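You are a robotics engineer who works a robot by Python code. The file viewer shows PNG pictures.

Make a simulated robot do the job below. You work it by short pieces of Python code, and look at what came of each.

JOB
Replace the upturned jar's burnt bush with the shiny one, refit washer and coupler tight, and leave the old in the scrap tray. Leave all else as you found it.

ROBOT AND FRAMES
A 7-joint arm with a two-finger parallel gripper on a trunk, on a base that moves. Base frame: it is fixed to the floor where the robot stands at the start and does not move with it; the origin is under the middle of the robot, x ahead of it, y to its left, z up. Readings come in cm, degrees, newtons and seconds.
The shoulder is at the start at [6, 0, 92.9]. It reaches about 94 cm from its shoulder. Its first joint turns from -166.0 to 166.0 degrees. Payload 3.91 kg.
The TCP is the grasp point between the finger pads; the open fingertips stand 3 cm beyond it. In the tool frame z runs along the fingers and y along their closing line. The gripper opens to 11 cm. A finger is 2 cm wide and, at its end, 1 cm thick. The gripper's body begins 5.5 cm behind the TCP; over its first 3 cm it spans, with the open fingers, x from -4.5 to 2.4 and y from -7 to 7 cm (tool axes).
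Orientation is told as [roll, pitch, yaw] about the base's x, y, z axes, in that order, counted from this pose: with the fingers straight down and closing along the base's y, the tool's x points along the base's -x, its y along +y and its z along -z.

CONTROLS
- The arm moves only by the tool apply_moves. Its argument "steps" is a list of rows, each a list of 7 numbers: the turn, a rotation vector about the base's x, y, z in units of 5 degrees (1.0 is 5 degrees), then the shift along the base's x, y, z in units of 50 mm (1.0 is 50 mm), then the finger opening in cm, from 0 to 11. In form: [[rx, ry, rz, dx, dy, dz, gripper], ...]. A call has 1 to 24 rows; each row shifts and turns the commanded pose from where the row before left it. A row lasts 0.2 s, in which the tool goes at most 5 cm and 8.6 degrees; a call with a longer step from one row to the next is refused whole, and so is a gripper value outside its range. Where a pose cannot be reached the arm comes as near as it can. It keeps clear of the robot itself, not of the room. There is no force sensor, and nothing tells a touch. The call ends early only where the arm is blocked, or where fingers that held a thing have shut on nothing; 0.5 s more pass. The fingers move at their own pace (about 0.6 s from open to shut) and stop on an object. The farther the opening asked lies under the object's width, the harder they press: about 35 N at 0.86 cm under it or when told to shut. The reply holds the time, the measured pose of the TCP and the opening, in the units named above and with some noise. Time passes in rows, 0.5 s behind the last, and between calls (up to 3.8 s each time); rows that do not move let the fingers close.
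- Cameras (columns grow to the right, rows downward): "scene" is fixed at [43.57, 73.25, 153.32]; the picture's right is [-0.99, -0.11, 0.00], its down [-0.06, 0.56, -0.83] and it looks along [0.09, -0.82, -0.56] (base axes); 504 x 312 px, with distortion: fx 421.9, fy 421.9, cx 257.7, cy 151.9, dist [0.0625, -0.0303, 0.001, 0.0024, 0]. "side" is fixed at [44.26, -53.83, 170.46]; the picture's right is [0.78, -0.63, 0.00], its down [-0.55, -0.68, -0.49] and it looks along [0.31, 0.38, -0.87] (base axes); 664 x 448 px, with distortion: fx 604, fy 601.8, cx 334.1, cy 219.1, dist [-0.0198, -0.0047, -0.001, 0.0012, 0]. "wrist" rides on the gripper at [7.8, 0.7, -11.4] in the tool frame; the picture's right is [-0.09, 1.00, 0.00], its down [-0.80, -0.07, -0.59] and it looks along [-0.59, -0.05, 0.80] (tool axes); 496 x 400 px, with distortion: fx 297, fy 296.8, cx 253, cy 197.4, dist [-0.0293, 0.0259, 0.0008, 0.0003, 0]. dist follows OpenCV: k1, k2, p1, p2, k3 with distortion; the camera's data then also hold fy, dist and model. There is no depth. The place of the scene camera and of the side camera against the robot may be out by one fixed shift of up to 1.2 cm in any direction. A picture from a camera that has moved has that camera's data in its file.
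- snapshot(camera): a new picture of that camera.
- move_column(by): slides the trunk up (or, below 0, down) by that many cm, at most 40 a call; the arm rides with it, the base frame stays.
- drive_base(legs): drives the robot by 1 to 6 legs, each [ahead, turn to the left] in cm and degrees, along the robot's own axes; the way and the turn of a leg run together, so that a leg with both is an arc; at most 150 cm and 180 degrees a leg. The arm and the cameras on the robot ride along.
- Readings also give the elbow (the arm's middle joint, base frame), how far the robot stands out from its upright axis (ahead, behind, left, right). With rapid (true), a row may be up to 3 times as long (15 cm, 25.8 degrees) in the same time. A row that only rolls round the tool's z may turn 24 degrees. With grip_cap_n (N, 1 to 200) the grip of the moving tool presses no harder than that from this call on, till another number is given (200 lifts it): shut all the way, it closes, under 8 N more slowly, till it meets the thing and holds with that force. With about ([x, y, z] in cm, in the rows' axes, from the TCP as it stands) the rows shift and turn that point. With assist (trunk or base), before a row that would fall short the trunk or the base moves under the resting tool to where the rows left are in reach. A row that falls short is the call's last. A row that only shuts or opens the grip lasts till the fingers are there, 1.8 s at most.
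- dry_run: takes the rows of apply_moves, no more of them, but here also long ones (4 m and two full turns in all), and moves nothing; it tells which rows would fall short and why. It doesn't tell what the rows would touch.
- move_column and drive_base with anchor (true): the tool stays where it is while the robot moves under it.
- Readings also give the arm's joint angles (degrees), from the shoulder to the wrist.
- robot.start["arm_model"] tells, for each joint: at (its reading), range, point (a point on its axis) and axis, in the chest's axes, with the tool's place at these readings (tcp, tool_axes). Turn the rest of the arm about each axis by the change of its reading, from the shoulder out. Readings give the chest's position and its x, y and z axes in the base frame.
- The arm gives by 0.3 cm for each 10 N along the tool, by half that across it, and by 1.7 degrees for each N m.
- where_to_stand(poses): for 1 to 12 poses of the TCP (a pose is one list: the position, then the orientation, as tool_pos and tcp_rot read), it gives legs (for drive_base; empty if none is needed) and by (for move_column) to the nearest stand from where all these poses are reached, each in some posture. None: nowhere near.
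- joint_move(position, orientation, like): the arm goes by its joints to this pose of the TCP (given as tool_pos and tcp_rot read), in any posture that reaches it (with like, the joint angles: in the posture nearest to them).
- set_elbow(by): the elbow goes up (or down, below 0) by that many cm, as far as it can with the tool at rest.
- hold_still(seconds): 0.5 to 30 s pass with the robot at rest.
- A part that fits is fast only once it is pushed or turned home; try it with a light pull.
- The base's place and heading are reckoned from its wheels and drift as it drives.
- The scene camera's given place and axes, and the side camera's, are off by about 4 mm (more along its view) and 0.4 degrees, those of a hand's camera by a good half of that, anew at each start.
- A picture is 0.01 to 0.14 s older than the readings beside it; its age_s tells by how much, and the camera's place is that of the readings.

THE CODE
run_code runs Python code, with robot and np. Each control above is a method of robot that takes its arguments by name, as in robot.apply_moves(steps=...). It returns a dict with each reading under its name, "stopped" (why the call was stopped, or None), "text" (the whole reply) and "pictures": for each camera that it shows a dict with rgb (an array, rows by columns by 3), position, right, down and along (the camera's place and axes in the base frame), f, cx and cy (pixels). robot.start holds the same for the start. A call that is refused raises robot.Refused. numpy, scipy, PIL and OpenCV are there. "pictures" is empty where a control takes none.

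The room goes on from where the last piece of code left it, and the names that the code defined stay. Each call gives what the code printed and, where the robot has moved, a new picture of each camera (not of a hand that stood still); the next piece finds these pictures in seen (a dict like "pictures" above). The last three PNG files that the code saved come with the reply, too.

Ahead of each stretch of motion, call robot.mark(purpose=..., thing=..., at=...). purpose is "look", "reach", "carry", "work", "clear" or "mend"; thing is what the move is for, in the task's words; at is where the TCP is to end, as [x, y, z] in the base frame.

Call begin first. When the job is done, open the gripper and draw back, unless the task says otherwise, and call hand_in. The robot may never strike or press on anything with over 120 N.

Request:
begin()

```text
The code runs in /workdir/runs/start0.
time: 0.0
tool_pos: [22.93, -25.8, 100.46]
tcp_rot: [0.0, 0.0, -0.1]
grip_width: 10.99
joint angles: [5.6, -14.5, -42.9, 122.7, -10.6, 68.3, -43.7]
elbow: [-1.01, -2.07, 130.41]
trunk travel left (down, up): [-37.4, 23.6]
robot x, y, heading: [0.11, 0.39, -0.1]
stands out: [28.5, 25.0, 25.8, 32.8]
chest position: [-0.05, 0.01, 93.03]
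chest axes: [[1.0, 0.0, 0.0], [0.0, 1.0, 0.0], [0.0, 0.0, 1.0]]
at 0 s; pictures: scene, wrist, side
```

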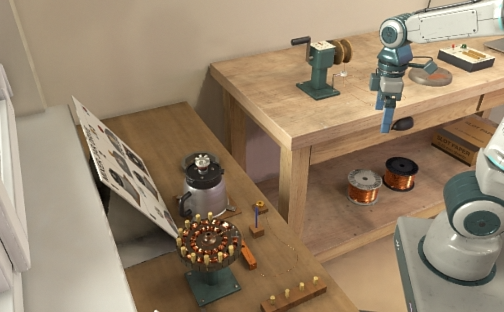

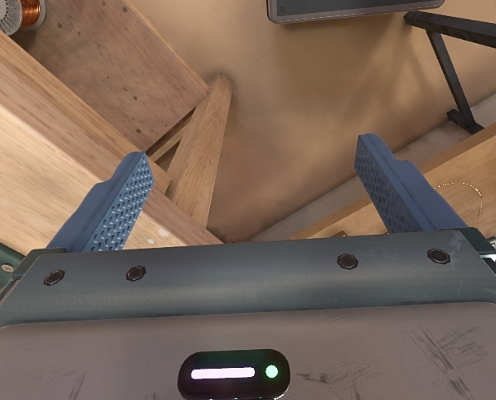

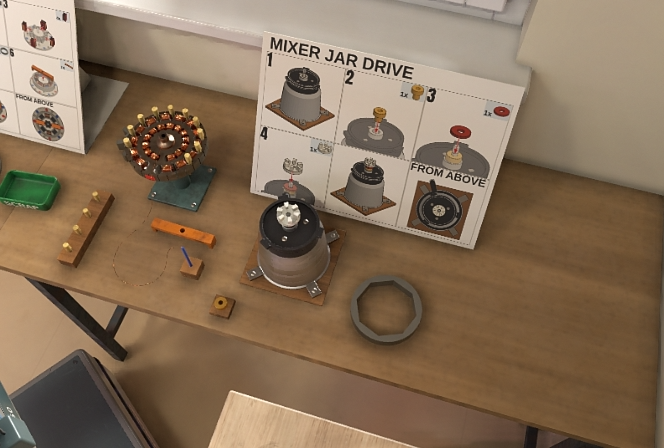

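```python
from PIL import Image
import cv2, json
print(robot.start.keys())
print(robot.start['arm_model'])
P=robot.start['pictures']
for k,v in P.items():
    print(k,{a:b for a,b in v.items() if a!='rgb'})
def crop(p,box,s,name):
    im=Image.fromarray(np.asarray(p['rgb'] if isinstance(p,dict) else p).astype(np.uint8)).crop(box)
    im=im.resize((int(im.width*s),int(im.height*s)),Image.LANCZOS); im.save(name)
crop(P['side'],(240,20,540,260),4,'a.png')
crop(P['side'],(140,180,440,360),4,'b.png')
crop(P['scene'],(130,130,350,312),5,'c.png')
```

```text
dict_keys(['stopped', 'text', 'time', 'tool_pos', 'tcp_rot', 'grip_width', 'joint angles', 'elbow', 'trunk travel left (down, up)', 'robot x, y, heading', 'stands out', 'chest position', 'chest axes', 'pictures', 'arm_model'])
{'at': [5.63, -14.51, -42.93, 122.72, -10.59, 68.35, -43.7], 'range': [[-164.0, 164.0], [-84.0, 118.0], [-147.0, 147.0], [2.0, 147.0], [-164.0, 164.0], [-115.0, 115.0], [-172.0, 172.0]], 'point': [[6.0, 0.0, -15.99], [6.0, 0.0, 0.01], [3.16, 0.28, 11.04], [-1.06, -1.89, 37.49], [6.98, -10.53, 36.81], [22.97, -25.81, 28.03], [22.97, -25.81, 21.03]], 'axis': [[0.0, 0.0, -1.0], [0.0981, 0.9952, 0.0], [-0.2494, 0.0246, 0.9681], [0.7281, 0.6639, 0.1707], [0.672, -0.6421, -0.369], [0.6908, 0.723, -0.0001], [0.0, 0.0, -1.0]], 'slides': [False, False, False, False, False, False, False], 'tcp': [22.97, -25.81, 7.53], 'tool_axes': [[-1.0, 0.0, 0.0], [0.0, 1.0, 0.0], [0.0, 0.0, -1.0]]}
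scene {'position': array([ 43.57,  73.25, 153.32]), 'right': array([-0.9934, -0.1144,  0.    ]), 'down': array([-0.0644,  0.5588, -0.8268]), 'along': array([ 0.0946, -0.8214, -0.5625]), 'f': 421.9, 'cx': 257.7, 'cy': 151.9, 'fy': 421.9, 'dist': array([ 0.0625, -0.0303,  0.001 ,  0.0024,  0.    ]), 'model': 'radial', 'age_s': 0.12}
wrist {'position': array([ 15.25, -25.34, 111.78]), 'right': array([ 8.85e-02,  9.96e-01, -2.00e-04]), 'down': array([ 0.8012, -0.0711,  0.5941]), 'along': array([ 0.5918, -0.0527, -0.8044]), 'f': 297.0, 'cx': 253.0, 'cy': 197.4, 'fy': 296.8, 'dist': array([-0.0293,  0.0259,  0.0008,  0.0003,  0.    ]), 'model': 'radial', 'age_s': 0.099}
side {'position': array([ 44.26, -53.83, 170.46]), 'right': array([ 0.7767, -0.6298,  0.    ]), 'down': array([-0.5495, -0.6777, -0.4887]), 'along': array([ 0.3078,  0.3796, -0.8725]), 'f': 604.0, 'cx': 334.1, 'cy': 219.1, 'fy': 601.8, 'dist': array([-0.0198, -0.0047, -0.001 ,  0.0012,  0.    ]), 'model': 'radial', 'age_s': 0.118}
at 0 s; pictures: a.png, b.png, c.png
```

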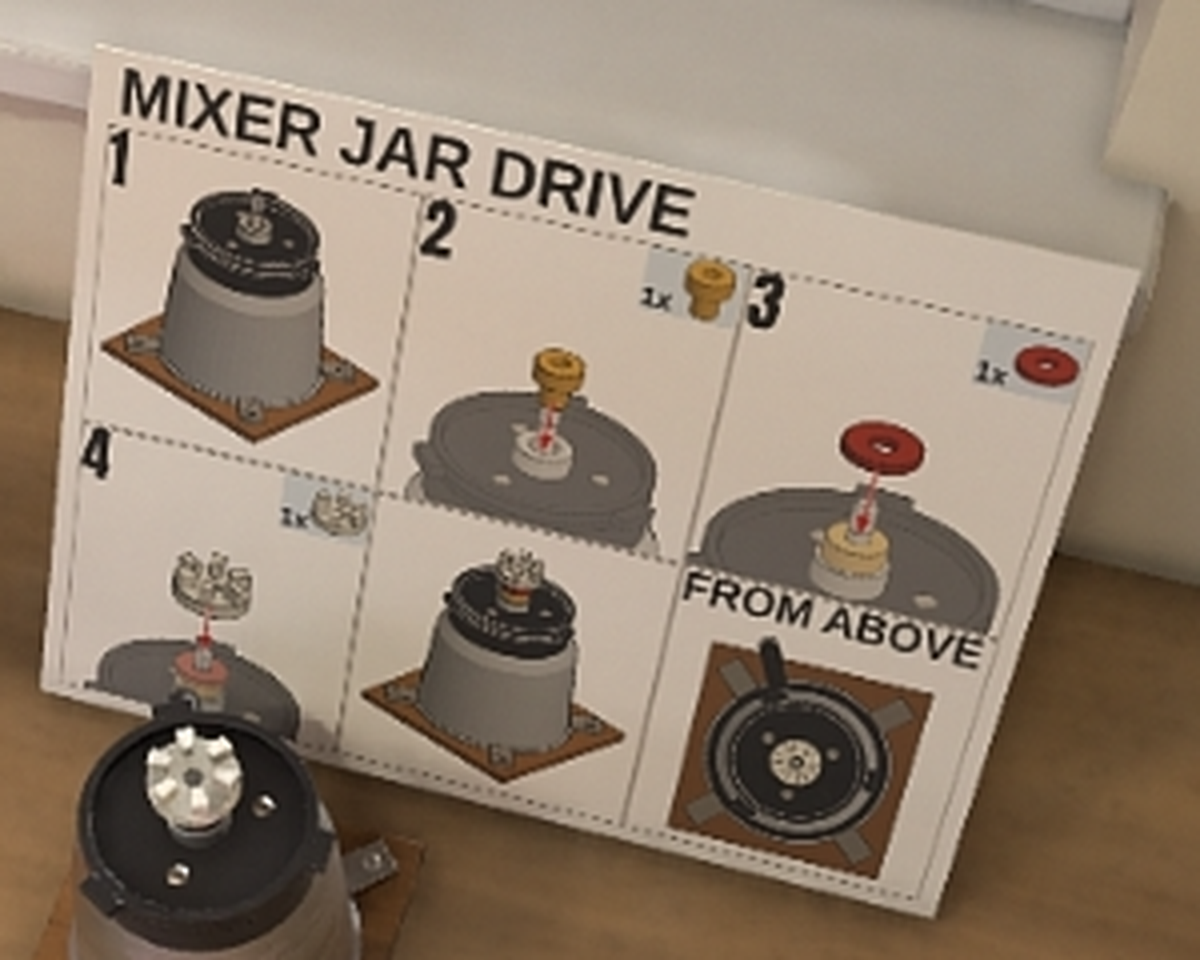

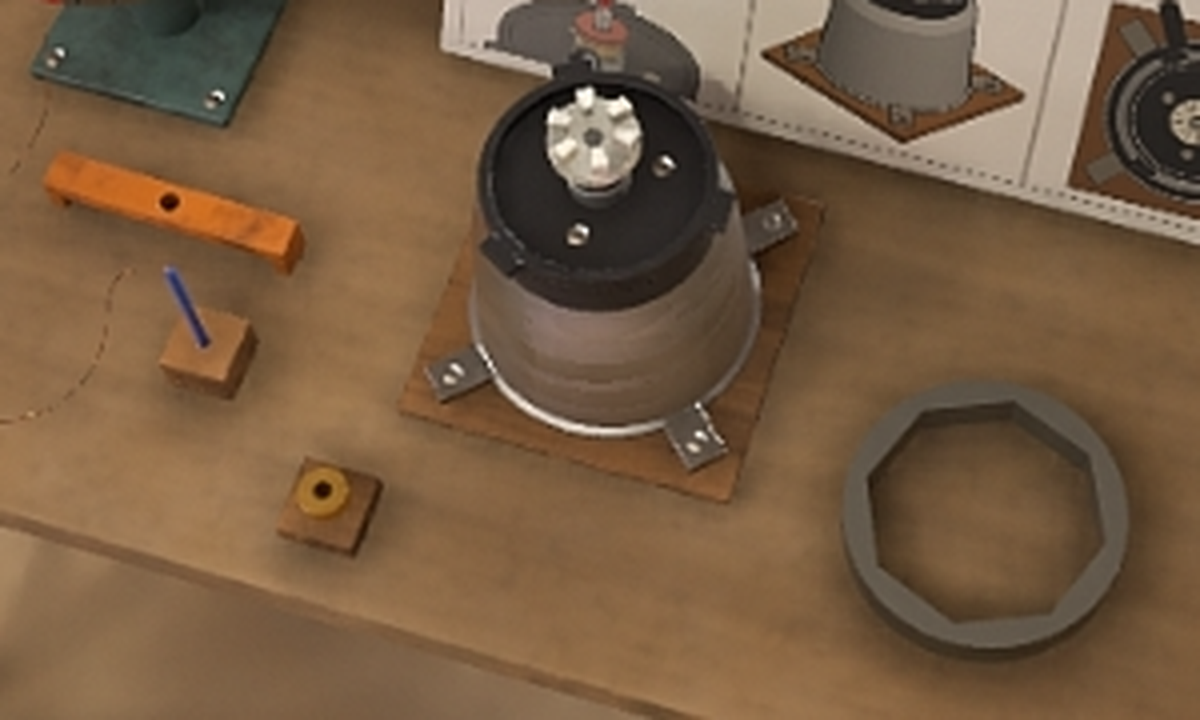

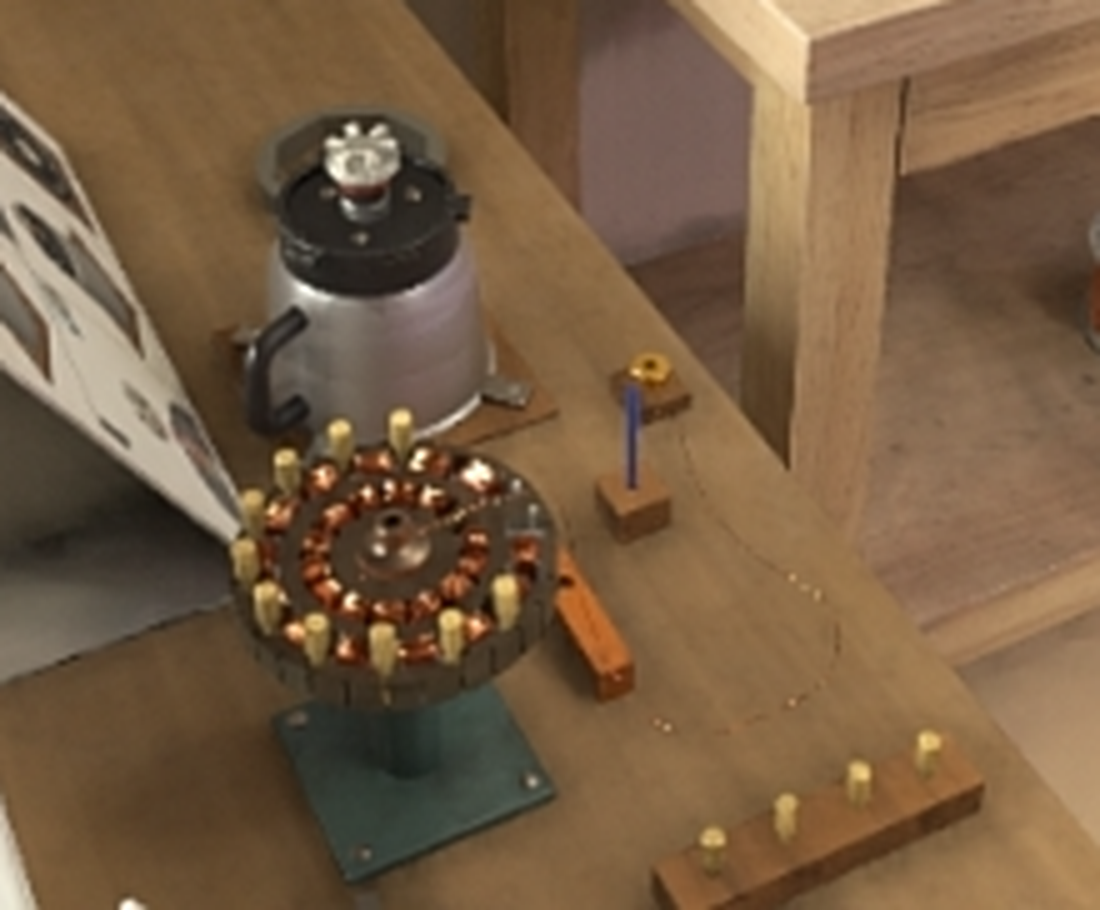

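```python
def snap(cam,n=1):
    ims=[]
    for i in range(n):
        r=robot.snapshot(camera=cam); p=r['pictures'][cam]; ims.append(p['rgb'].astype(float))
    p=dict(p); p['rgb']=np.mean(ims,0); return p
S=snap('side',8); C=snap('scene',8)
crop(S,(0,150,90,230),12,'a.png')
crop(S,(330,255,450,365),9,'b.png')
crop(S,(0,0,130,170),6,'c.png')
r=robot.snapshot(camera='side'); print(r['text'])
```

```text
taken
at 0 s; pictures: a.png, b.png, c.png
```

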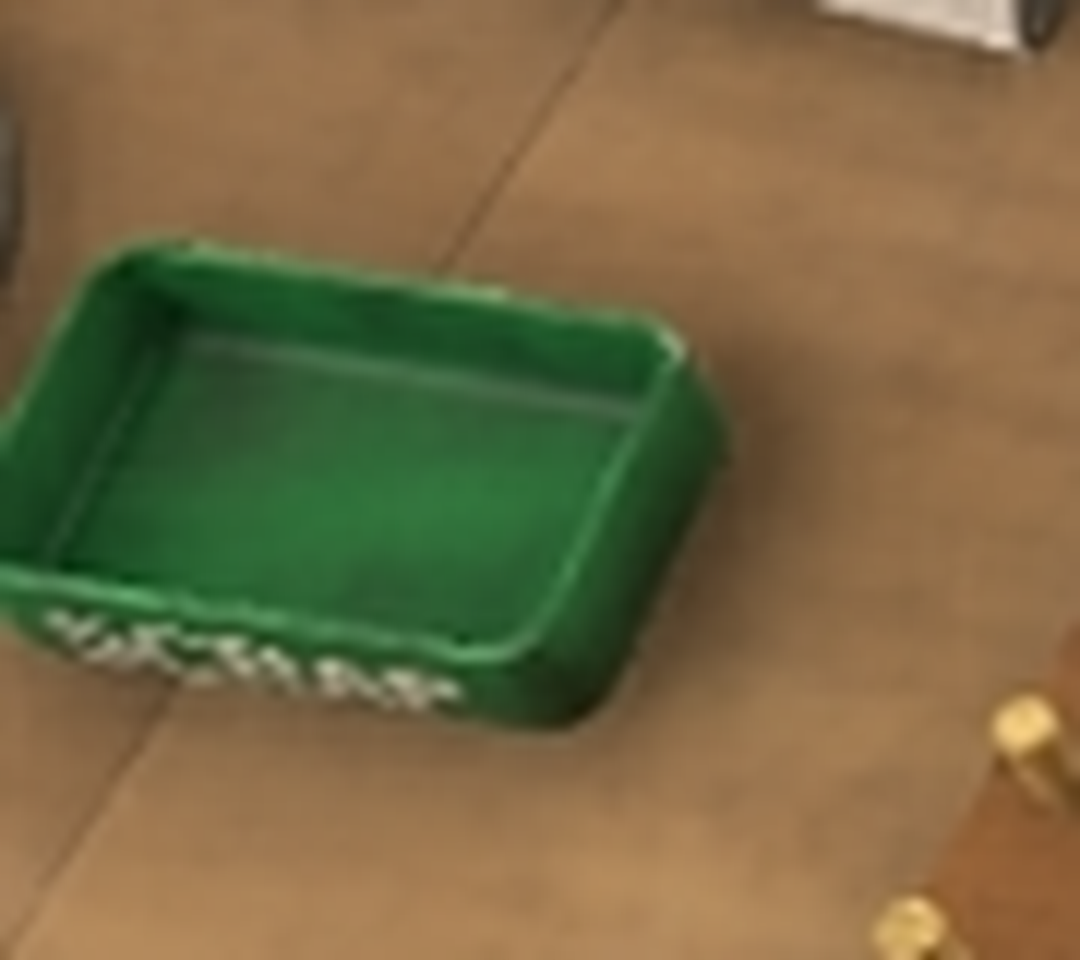

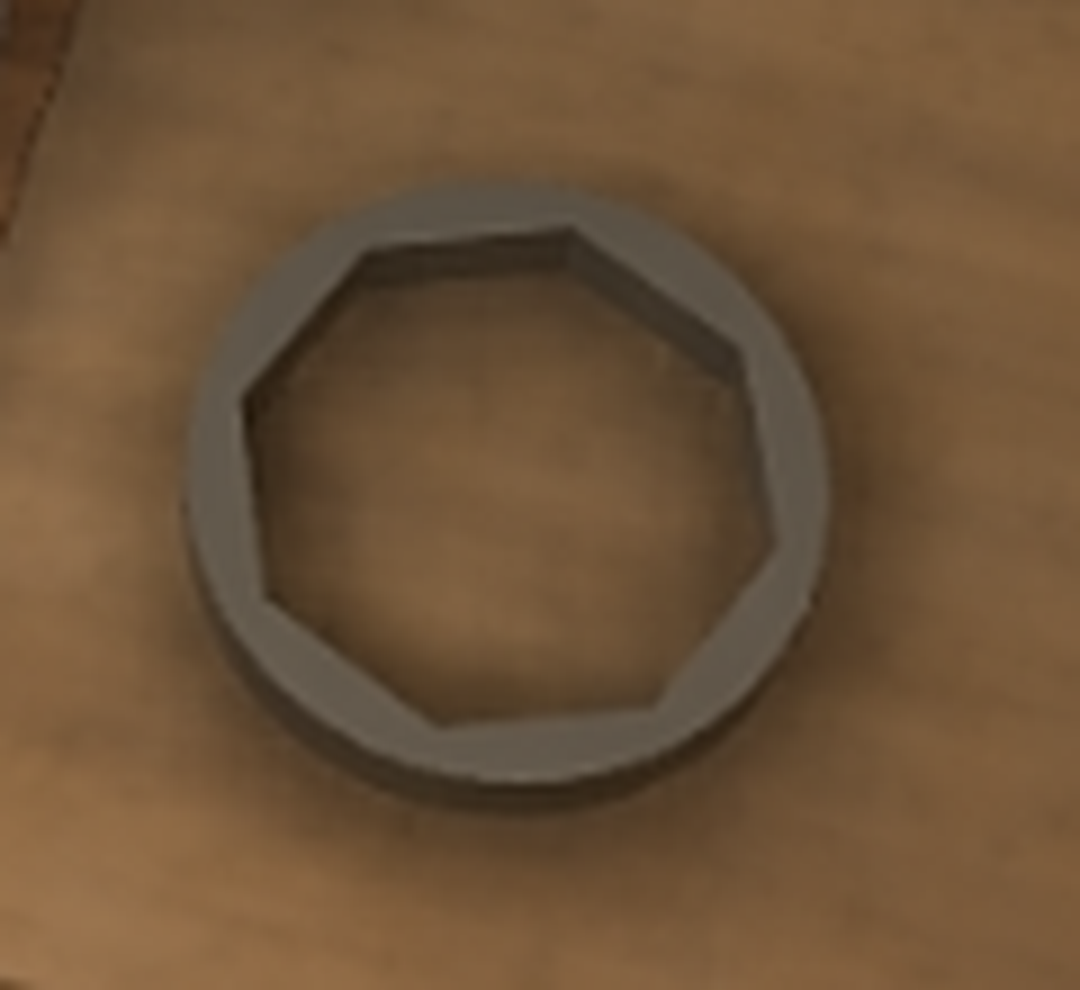

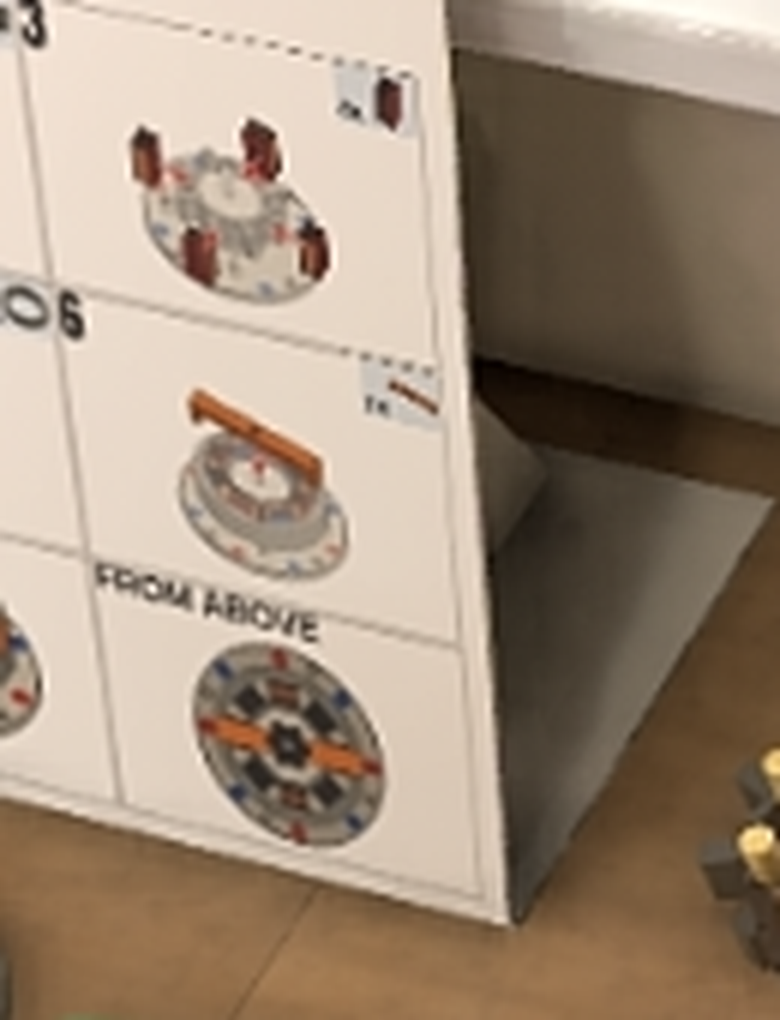

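```python
def K(p): return np.array([[p['f'],0,p['cx']],[0,p.get('fy',p['f']),p['cy']],[0,0,1.]])
def Rm(p):
    M=np.array([p['right'],p['down'],p['along']],float); u,s,vt=np.linalg.svd(M); return u@vt
def ray(p,uv):
    n=cv2.undistortPoints(np.array([[uv]],float),K(p),np.array(p['dist'],float))[0,0]
    d=Rm(p).T@np.array([n[0],n[1],1]); return np.array(p['position'],float),d/np.linalg.norm(d)
def proj(p,X):
    X=np.atleast_2d(np.array(X,float)); Xc=(X-p['position'])@Rm(p).T
    return cv2.projectPoints(Xc,np.zeros(3),np.zeros(3),K(p),np.array(p['dist'],float))[0][:,0]
def tri(*obs):
    A=np.zeros((3,3));b=np.zeros(3);rs=[]
    for p,uv in obs:
        o,d=ray(p,uv);M=np.eye(3)-np.outer(d,d);A+=M;b+=M@o;rs.append((o,M))
    X=np.linalg.solve(A,b); return X.round(2),[round(float(np.linalg.norm(M@(X-o))),2) for o,M in rs]
def onz(p,uv,z):
    o,d=ray(p,uv); return (o+d*(z-o[2])/d[2]).round(2)
sb=lambda x,y:(140+x/4-.5,180+y/4-.5)
cc=lambda x,y:(130+x/5-.5,130+y/5-.5)
print('coupler',tri((S,sb(594,136)),(C,cc(361,160))))
print('bush',tri((S,sb(322,489)),(C,cc(651,366))))
print('blue top',tri((S,sb(169,269)),(C,cc(633,386))))
print('blue bot',tri((S,sb(205,345)),(C,cc(633,487))))
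print('board corner',tri((S,sb(400,408)),(C,cc(558,408))))
print('screw',tri((S,sb(453,375)),(C,cc(514,393))))
print('green screw',tri((S,sb(55,57)),(C,cc(531,781))))
print('jar screw',tri((S,sb(578,234)),(C,cc(413,192))))
print('jar screw',tri((S,sb(665,165)),(C,cc(328,192))))
crop(S,(255,190,330,265),14,'a.png')
crop(C,(178,145,230,195),20,'b.png')
crop(S,(200,285,245,325),20,'c.png')
```

```text
coupler (array([ 68.  , -13.45,  89.77]), [0.16, 0.16])
bush (array([ 52.87, -13.56,  77.17]), [0.16, 0.16])
blue top (array([52.77, -4.59, 83.66]), [0.16, 0.16])
blue bot (array([52.75, -4.72, 76.71]), [0.22, 0.22])
board corner (array([ 57.73, -11.73,  75.25]), [0.18, 0.18])
screw (array([ 60.26, -12.12,  75.74]), [0.13, 0.13])
green screw (array([55.32, 12.78, 75.48]), [0.17, 0.17])
jar screw (array([ 65.77, -15.07,  86.71]), [0.18, 0.18])
jar screw (array([ 70.32, -14.71,  86.59]), [0.15, 0.15])
at 0 s; pictures: a.png, b.png, c.png
```

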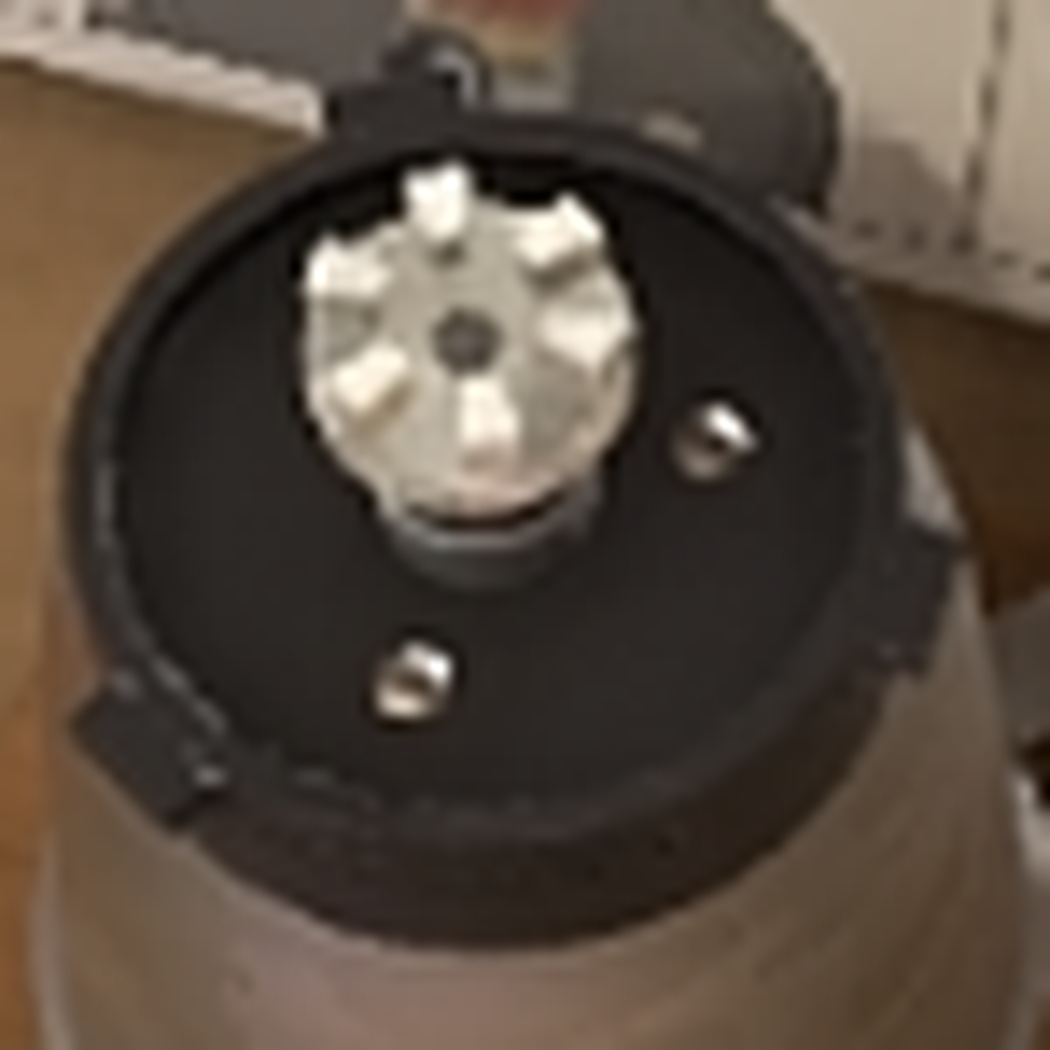

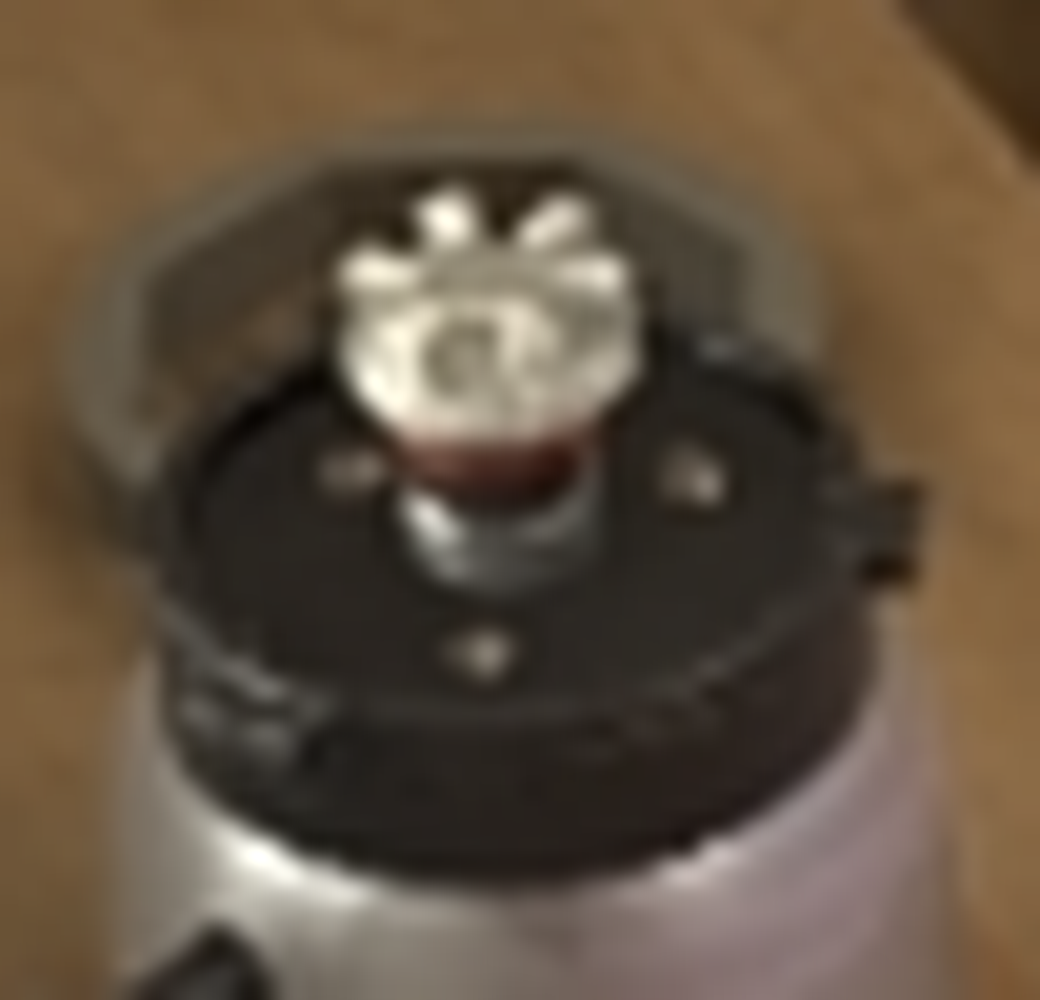

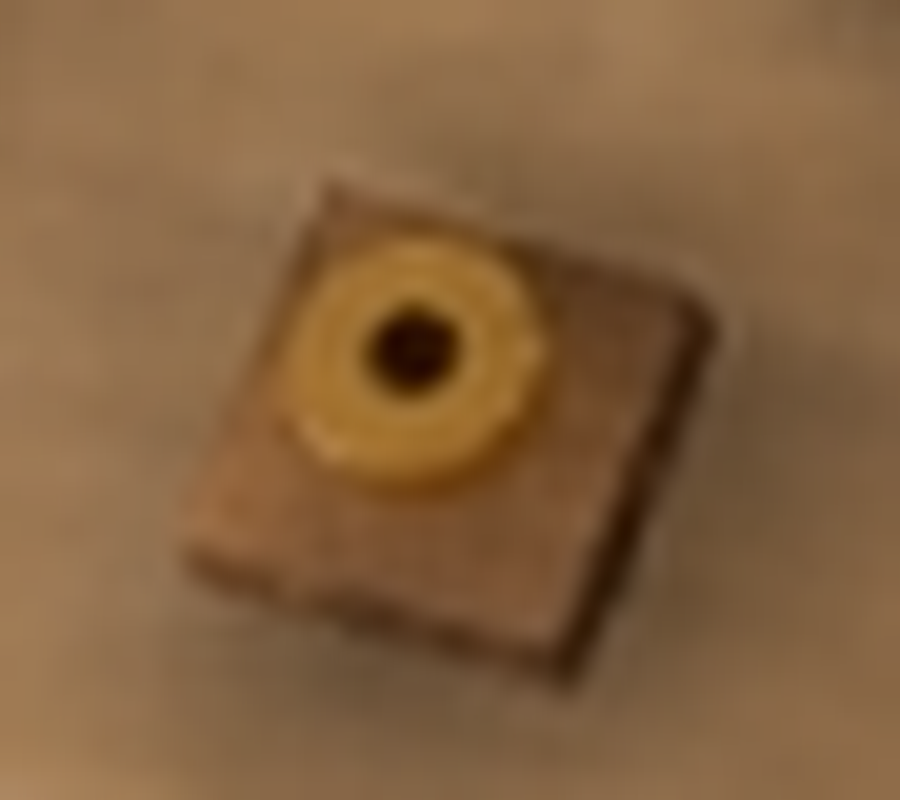

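```python
def ortho(p,z,xr,yr,s,name=None,grid=5):
    xs=np.arange(xr[1],xr[0],-1/s); ys=np.arange(yr[1],yr[0],-1/s)
    Y,X=np.meshgrid(ys,xs); pts=np.stack([X.ravel(),Y.ravel(),np.full(X.size,z)],1)
    uv=proj(p,pts).reshape(X.shape+(2,)).astype(np.float32)
    im=cv2.remap(np.asarray(p['rgb']).astype(np.float32),uv[...,0],uv[...,1],cv2.INTER_CUBIC).clip(0,255).astype(np.uint8)
    if grid:
        for x in np.arange(np.ceil(xr[0]/grid)*grid,xr[1],grid):
            r=int(round((xr[1]-x)*s)); 
            if r<im.shape[0]: im[r,::4]=(0,255,255); cv2.putText(im,'%g'%x,(2,r-2),0,0.45,(0,255,255),1)
        for y in np.arange(np.ceil(yr[0]/grid)*grid,yr[1],grid):
            c=int(round((yr[1]-y)*s)); 
            if c<im.shape[1]: im[::4,c]=(0,255,255); cv2.putText(im,'%g'%y,(c+2,12),0,0.45,(0,255,255),1)
    if name: Image.fromarray(im).save(name)
    return im
ortho(S,74.7,(20,100),(-55,45),11,'a.png',10)
print('tray rim',[onz(S,(x/12-.5,150+y/12-.5),78) for x,y in [(140,240),(690,330),(520,670),(-40,560)]])
print('ring',[onz(S,(330+x/9-.5,255+y/9-.5),76.2) for x,y in [(508,480),(188,480),(830,480)]])
for pose in ([68,-13.5,92,0,0,0],[68,-13.5,100,0,0,0],[53,-13.5,79,0,0,0],[35,28,82,0,0,0],[70,-33,78,0,0,0],[68,-13.5,92,0,0,90],[68,-13.5,92,0,0,-90],[68,-13.5,92,0,0,180]):
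    print(pose,robot.where_to_stand(poses=[pose])['text'])
```

```text
tray rim [array([36.99, 32.31, 78.  ]), array([42.91, 25.35, 78.  ]), array([38.17, 21.39, 78.  ]), array([32.38, 28.57, 78.  ])]
ring [array([ 73.54, -31.33,  76.2 ]), array([ 68.97, -27.63,  76.2 ]), array([ 78.13, -35.06,  76.2 ])]
[68, -13.5, 92, 0, 0, 0] legs: [[0.0, -45.0], [10.61, 0.0], [0.0, 45.0]]
by: 0.0
[68, -13.5, 100, 0, 0, 0] legs: [[0.0, -45.0], [10.61, 0.0], [0.0, 45.0]]
by: 10.0
[53, -13.5, 79, 0, 0, 0] legs: []
by: 0.0
[35, 28, 82, 0, 0, 0] legs: []
by: 0.0
[70, -33, 78, 0, 0, 0] legs: [[0.0, -26.6], [16.77, 0.0], [0.0, 26.6]]
by: 10.0
[68, -13.5, 92, 0, 0, 90] legs: [[0.0, -45.0], [10.61, 0.0], [0.0, 45.0]]
by: 0.0
[68, -13.5, 92, 0, 0, -90] legs: [[0.0, -45.0], [10.61, 0.0], [0.0, 45.0]]
by: 0.0
[68, -13.5, 92, 0, 0, 180] legs: [[0.0, -45.0], [10.61, 0.0], [0.0, 45.0]]
by: 0.0
at 0 s; pictures: scene, wrist, side, a.png
```

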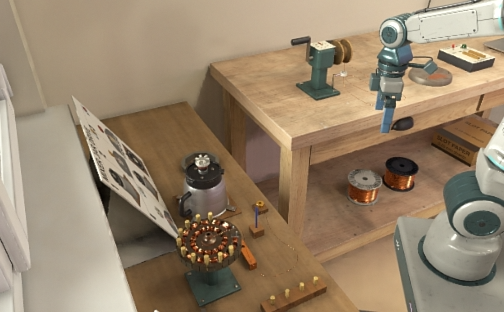

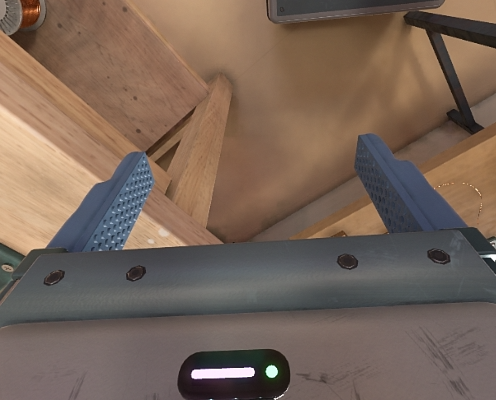

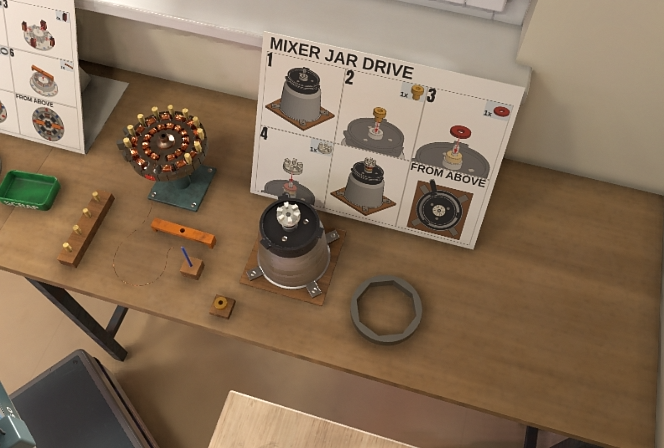

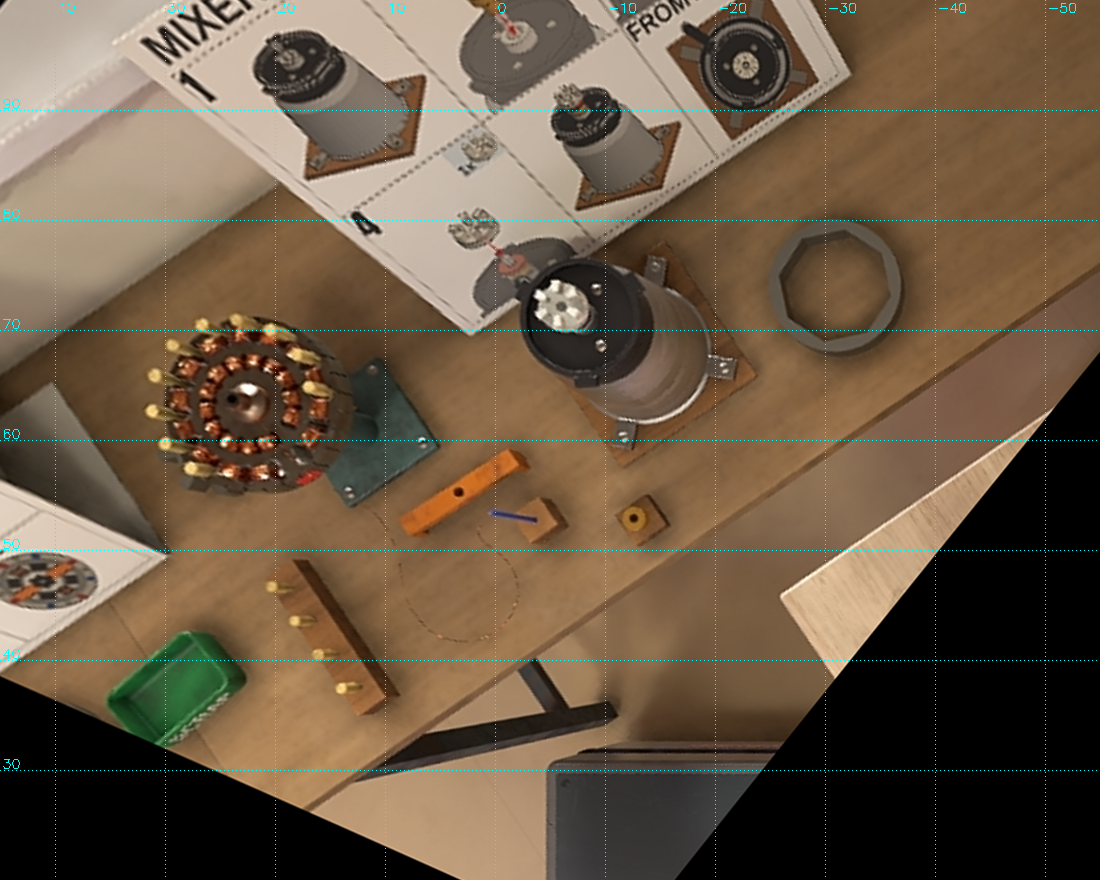

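```python
from scipy.spatial.transform import Rotation as Ro
cur=np.array(robot.start['tool_pos'])
def dr(pts):
    rows=[];c=np.array(list(cur)+[0.])
    for p in pts:
        p=np.array(p,float);d=p-c;rows.append([0,0,d[3]/5,*(d[:3]/5),6]);c=p
    return robot.dry_run(steps=rows)
r=dr([[68,-13.5,100,0],[68,-13.5,92,0],[68,-13.5,92,90],[68,-13.5,92,-90]]);print(r)
print(dr([[68,-13.5,100,0],[73.5,-31.3,100,0],[73.5,-31.3,78,0]])['text'])
print(dr([[68,-13.5,100,0],[37.5,27,100,0],[37.5,27,79,0]])['text'])
print(dr([[68,-13.5,100,0],[53,-13.5,100,0],[53,-13.5,78,0]])['text'])
```

```text
{'stopped': None, 'text': 'every row is in reach', 'every row is in reach': '', 'pictures': {}}
would fall short: row 2, 3 (row 2: the arm is stretched; short by 10.1 cm and 0.0 degrees; no clear posture reaches the last pose from here; it does with the base 10.0 cm ahead and 0.0 to the left; it does with the tool turned by [0.0, -30.0, 0.0] degrees about the base axes; with assist the robot looks for a place from which the rows are in reach)
every row is in reach
every row is in reach
at 0 s; pictures: scene, wrist, side
```

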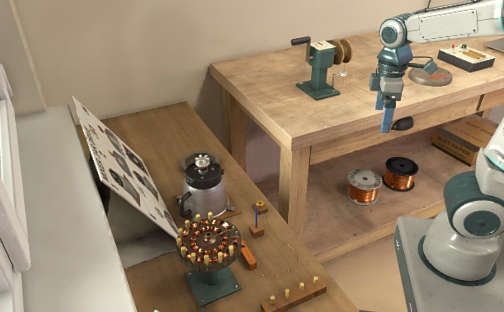

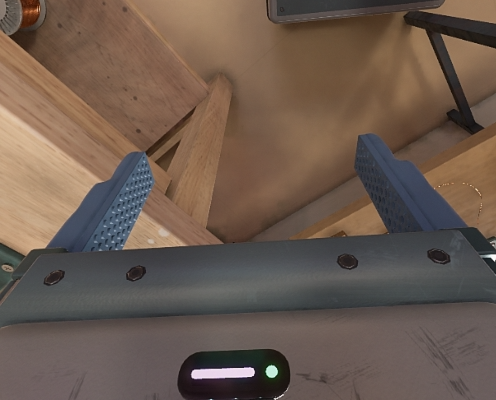

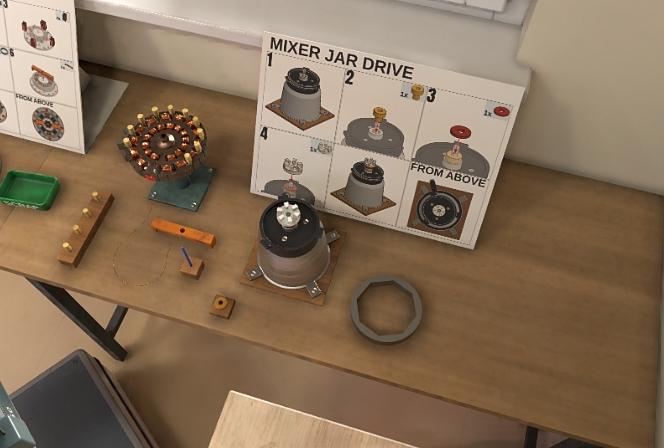

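```python
print('sheet TL',tri((S,(263.5,31)),(C,(83.5,122))))
print('sheet TR',tri((S,(525,87)),(C,(72,95.5))))
crop(S,(255,130,345,215),12,'a.png')
crop(S,(340,75,520,185),7,'b.png')
crop(S,(325,145,475,245),8,'c.png')
```

```text
sheet TL (array([ 81.95,   5.54, 109.35]), [4.19, 4.19])
sheet TR (array([105.32, -24.03, 101.21]), [0.02, 0.02])
at 0 s; pictures: a.png, b.png, c.png
```

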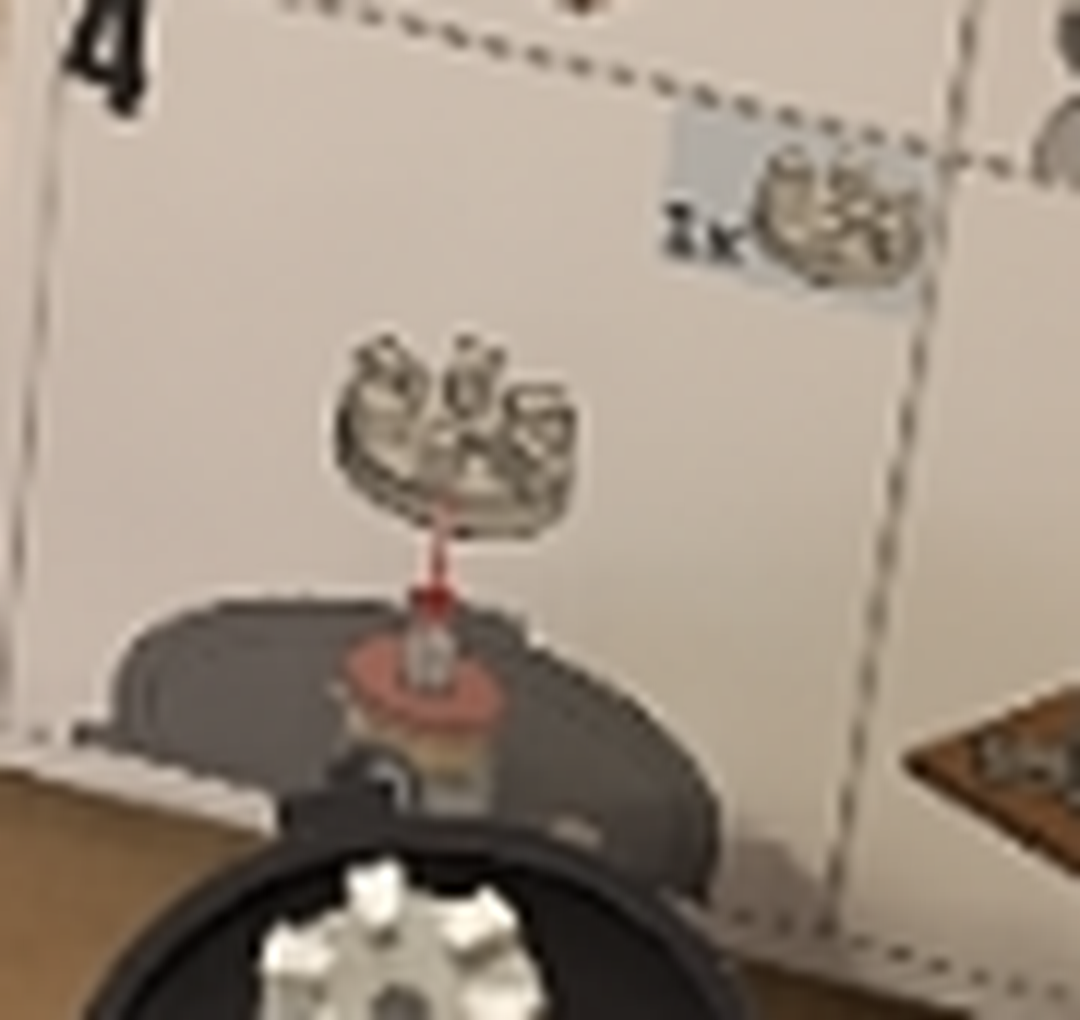

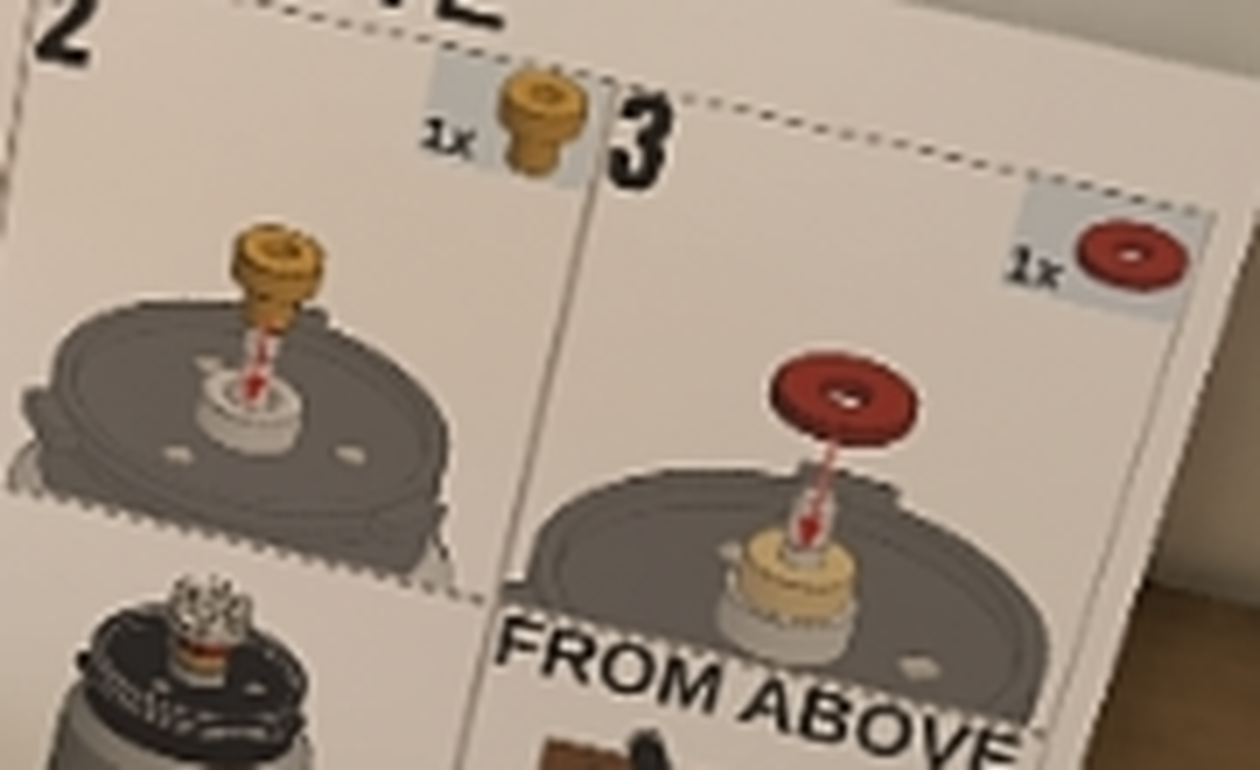

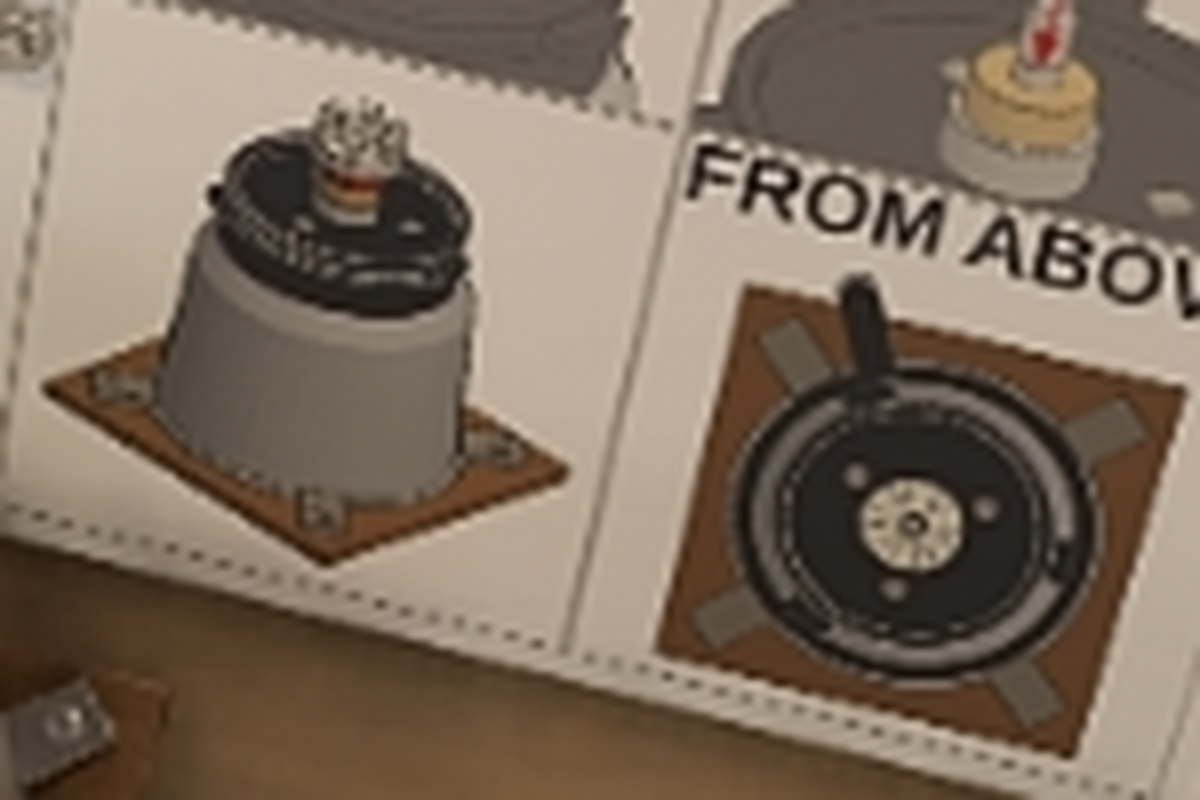

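```python
print('other table corner',tri((S,(232,391)),(C,(291,137))))
tp=np.array([onz(S,(255+x/14-.5,190+y/14-.5),90.6) for x,y in [(437,195),(560,235),(585,335),(487,420),(365,385),(340,275)]])
c=tp.mean(0);print(c,np.degrees(np.arctan2(tp[:,1]-c[1],tp[:,0]-c[0]))%60)
CMD=np.array([22.95,-25.8,100.5,0.,11.])   # x,y,z,yaw,grip
LOG=[]
def show(r):
    print('t',r.get('time'),'pos',r.get('tool_pos'),'rot',r.get('tcp_rot'),'grip',r.get('grip_width'),'stop',r.get('stopped'),'J',r.get('joint angles'),'chest',r.get('chest position'),'| cmd',CMD.round(2))
def plan(wps,v=4.0,w=8.0,acc=3,smooth=0):
    pts=np.array([CMD]+[np.array(p,float) for p in wps])
    vs=np.broadcast_to(v,(len(wps),))
    d=np.diff(pts,axis=0)
    T=np.maximum(np.maximum(np.linalg.norm(d[:,:3],axis=1)/vs,abs(d[:,3])/w),1e-3)
    t=np.r_[0,np.cumsum(T)]; n=max(1,int(np.ceil(t[-1])))
    q=np.stack([np.interp(np.linspace(0,t[-1],n+1),t,pts[:,k]) for k in range(5)],1)
    dq=np.diff(q,axis=0)
    dq=np.stack([np.convolve(dq[:,k],np.ones(acc)/acc) for k in range(5)],1)
    g=np.clip(CMD[4]+np.cumsum(dq[:,4]),0,11)
    return [[0,0,float(a[3]/5),float(a[0]/5),float(a[1]/5),float(a[2]/5),round(float(b),3)] for a,b in zip(dq,g)]
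def run(rows,**kw):
    global CMD,R
    for i in range(0,len(rows),24):
        ch=rows[i:i+24]
        R=robot.apply_moves(steps=ch,**kw)
        s=np.sum(ch,0); CMD=CMD+np.array([s[3]*5,s[4]*5,s[5]*5,s[2]*5,0]); CMD[4]=ch[-1][6]
        LOG.append((CMD.copy(),{k:v for k,v in R.items() if k!='pictures'})); show(R)
        if R['stopped']: print(R['text']); return False
    return True
def go(wps,v=4.0,w=8.0,acc=3,**kw): return run(plan(wps,v,w,acc),**kw)
robot.mark(purpose='reach',thing='coupler',at=[68,-13.5,92])
go([[66.5,-13.9,100,-85,6.5]])
print(R['text'],R['pictures'].keys())
W1=snap('wrist',4);S1=snap('side',4);C1=snap('scene',4);R1=R
crop(W1,(100,0,400,260),4,'a.png')
```

```text
other table corner (array([ 45.79, -30.16,  88.45]), [0.04, 0.04])
[ 67.75666667 -13.55833333  90.6       ] [3.98809211 2.41465652 6.27966493 3.58186076 4.94337495 4.28941309]
t 3.2 pos [66.54, -13.77, 99.96] rot [0.0, 0.1, -85.1] grip 6.63 stop None J [-1.9, 41.8, -31.1, 56.3, 20.3, 86.5, 61.5] chest [-0.05, 0.03, 93.03] | cmd [ 66.5 -13.9 100.  -85.    6.5]
time: 3.2
tool_pos: [66.54, -13.77, 99.96]
tcp_rot: [0.0, 0.1, -85.1]
grip_width: 6.63
joint angles: [-1.9, 41.8, -31.1, 56.3, 20.3, 86.5, 61.5]
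elbow: [33.84, -1.01, 119.12]
joints allow a turn about the tool's z of: [120.0, -250.0]
trunk travel left (down, up): [-37.4, 23.6]
robot x, y, heading: [0.11, 0.39, -0.1]
stands out: [72.3, 25.0, 25.8, 25.8]
chest position: [-0.05, 0.03, 93.03]
chest axes: [[1.0, 0.0, 0.0], [0.0, 1.0, -0.0002], [0.0, 0.0002, 1.0]] dict_keys([])
at 3 s; pictures: scene, wrist, side, a.png
```

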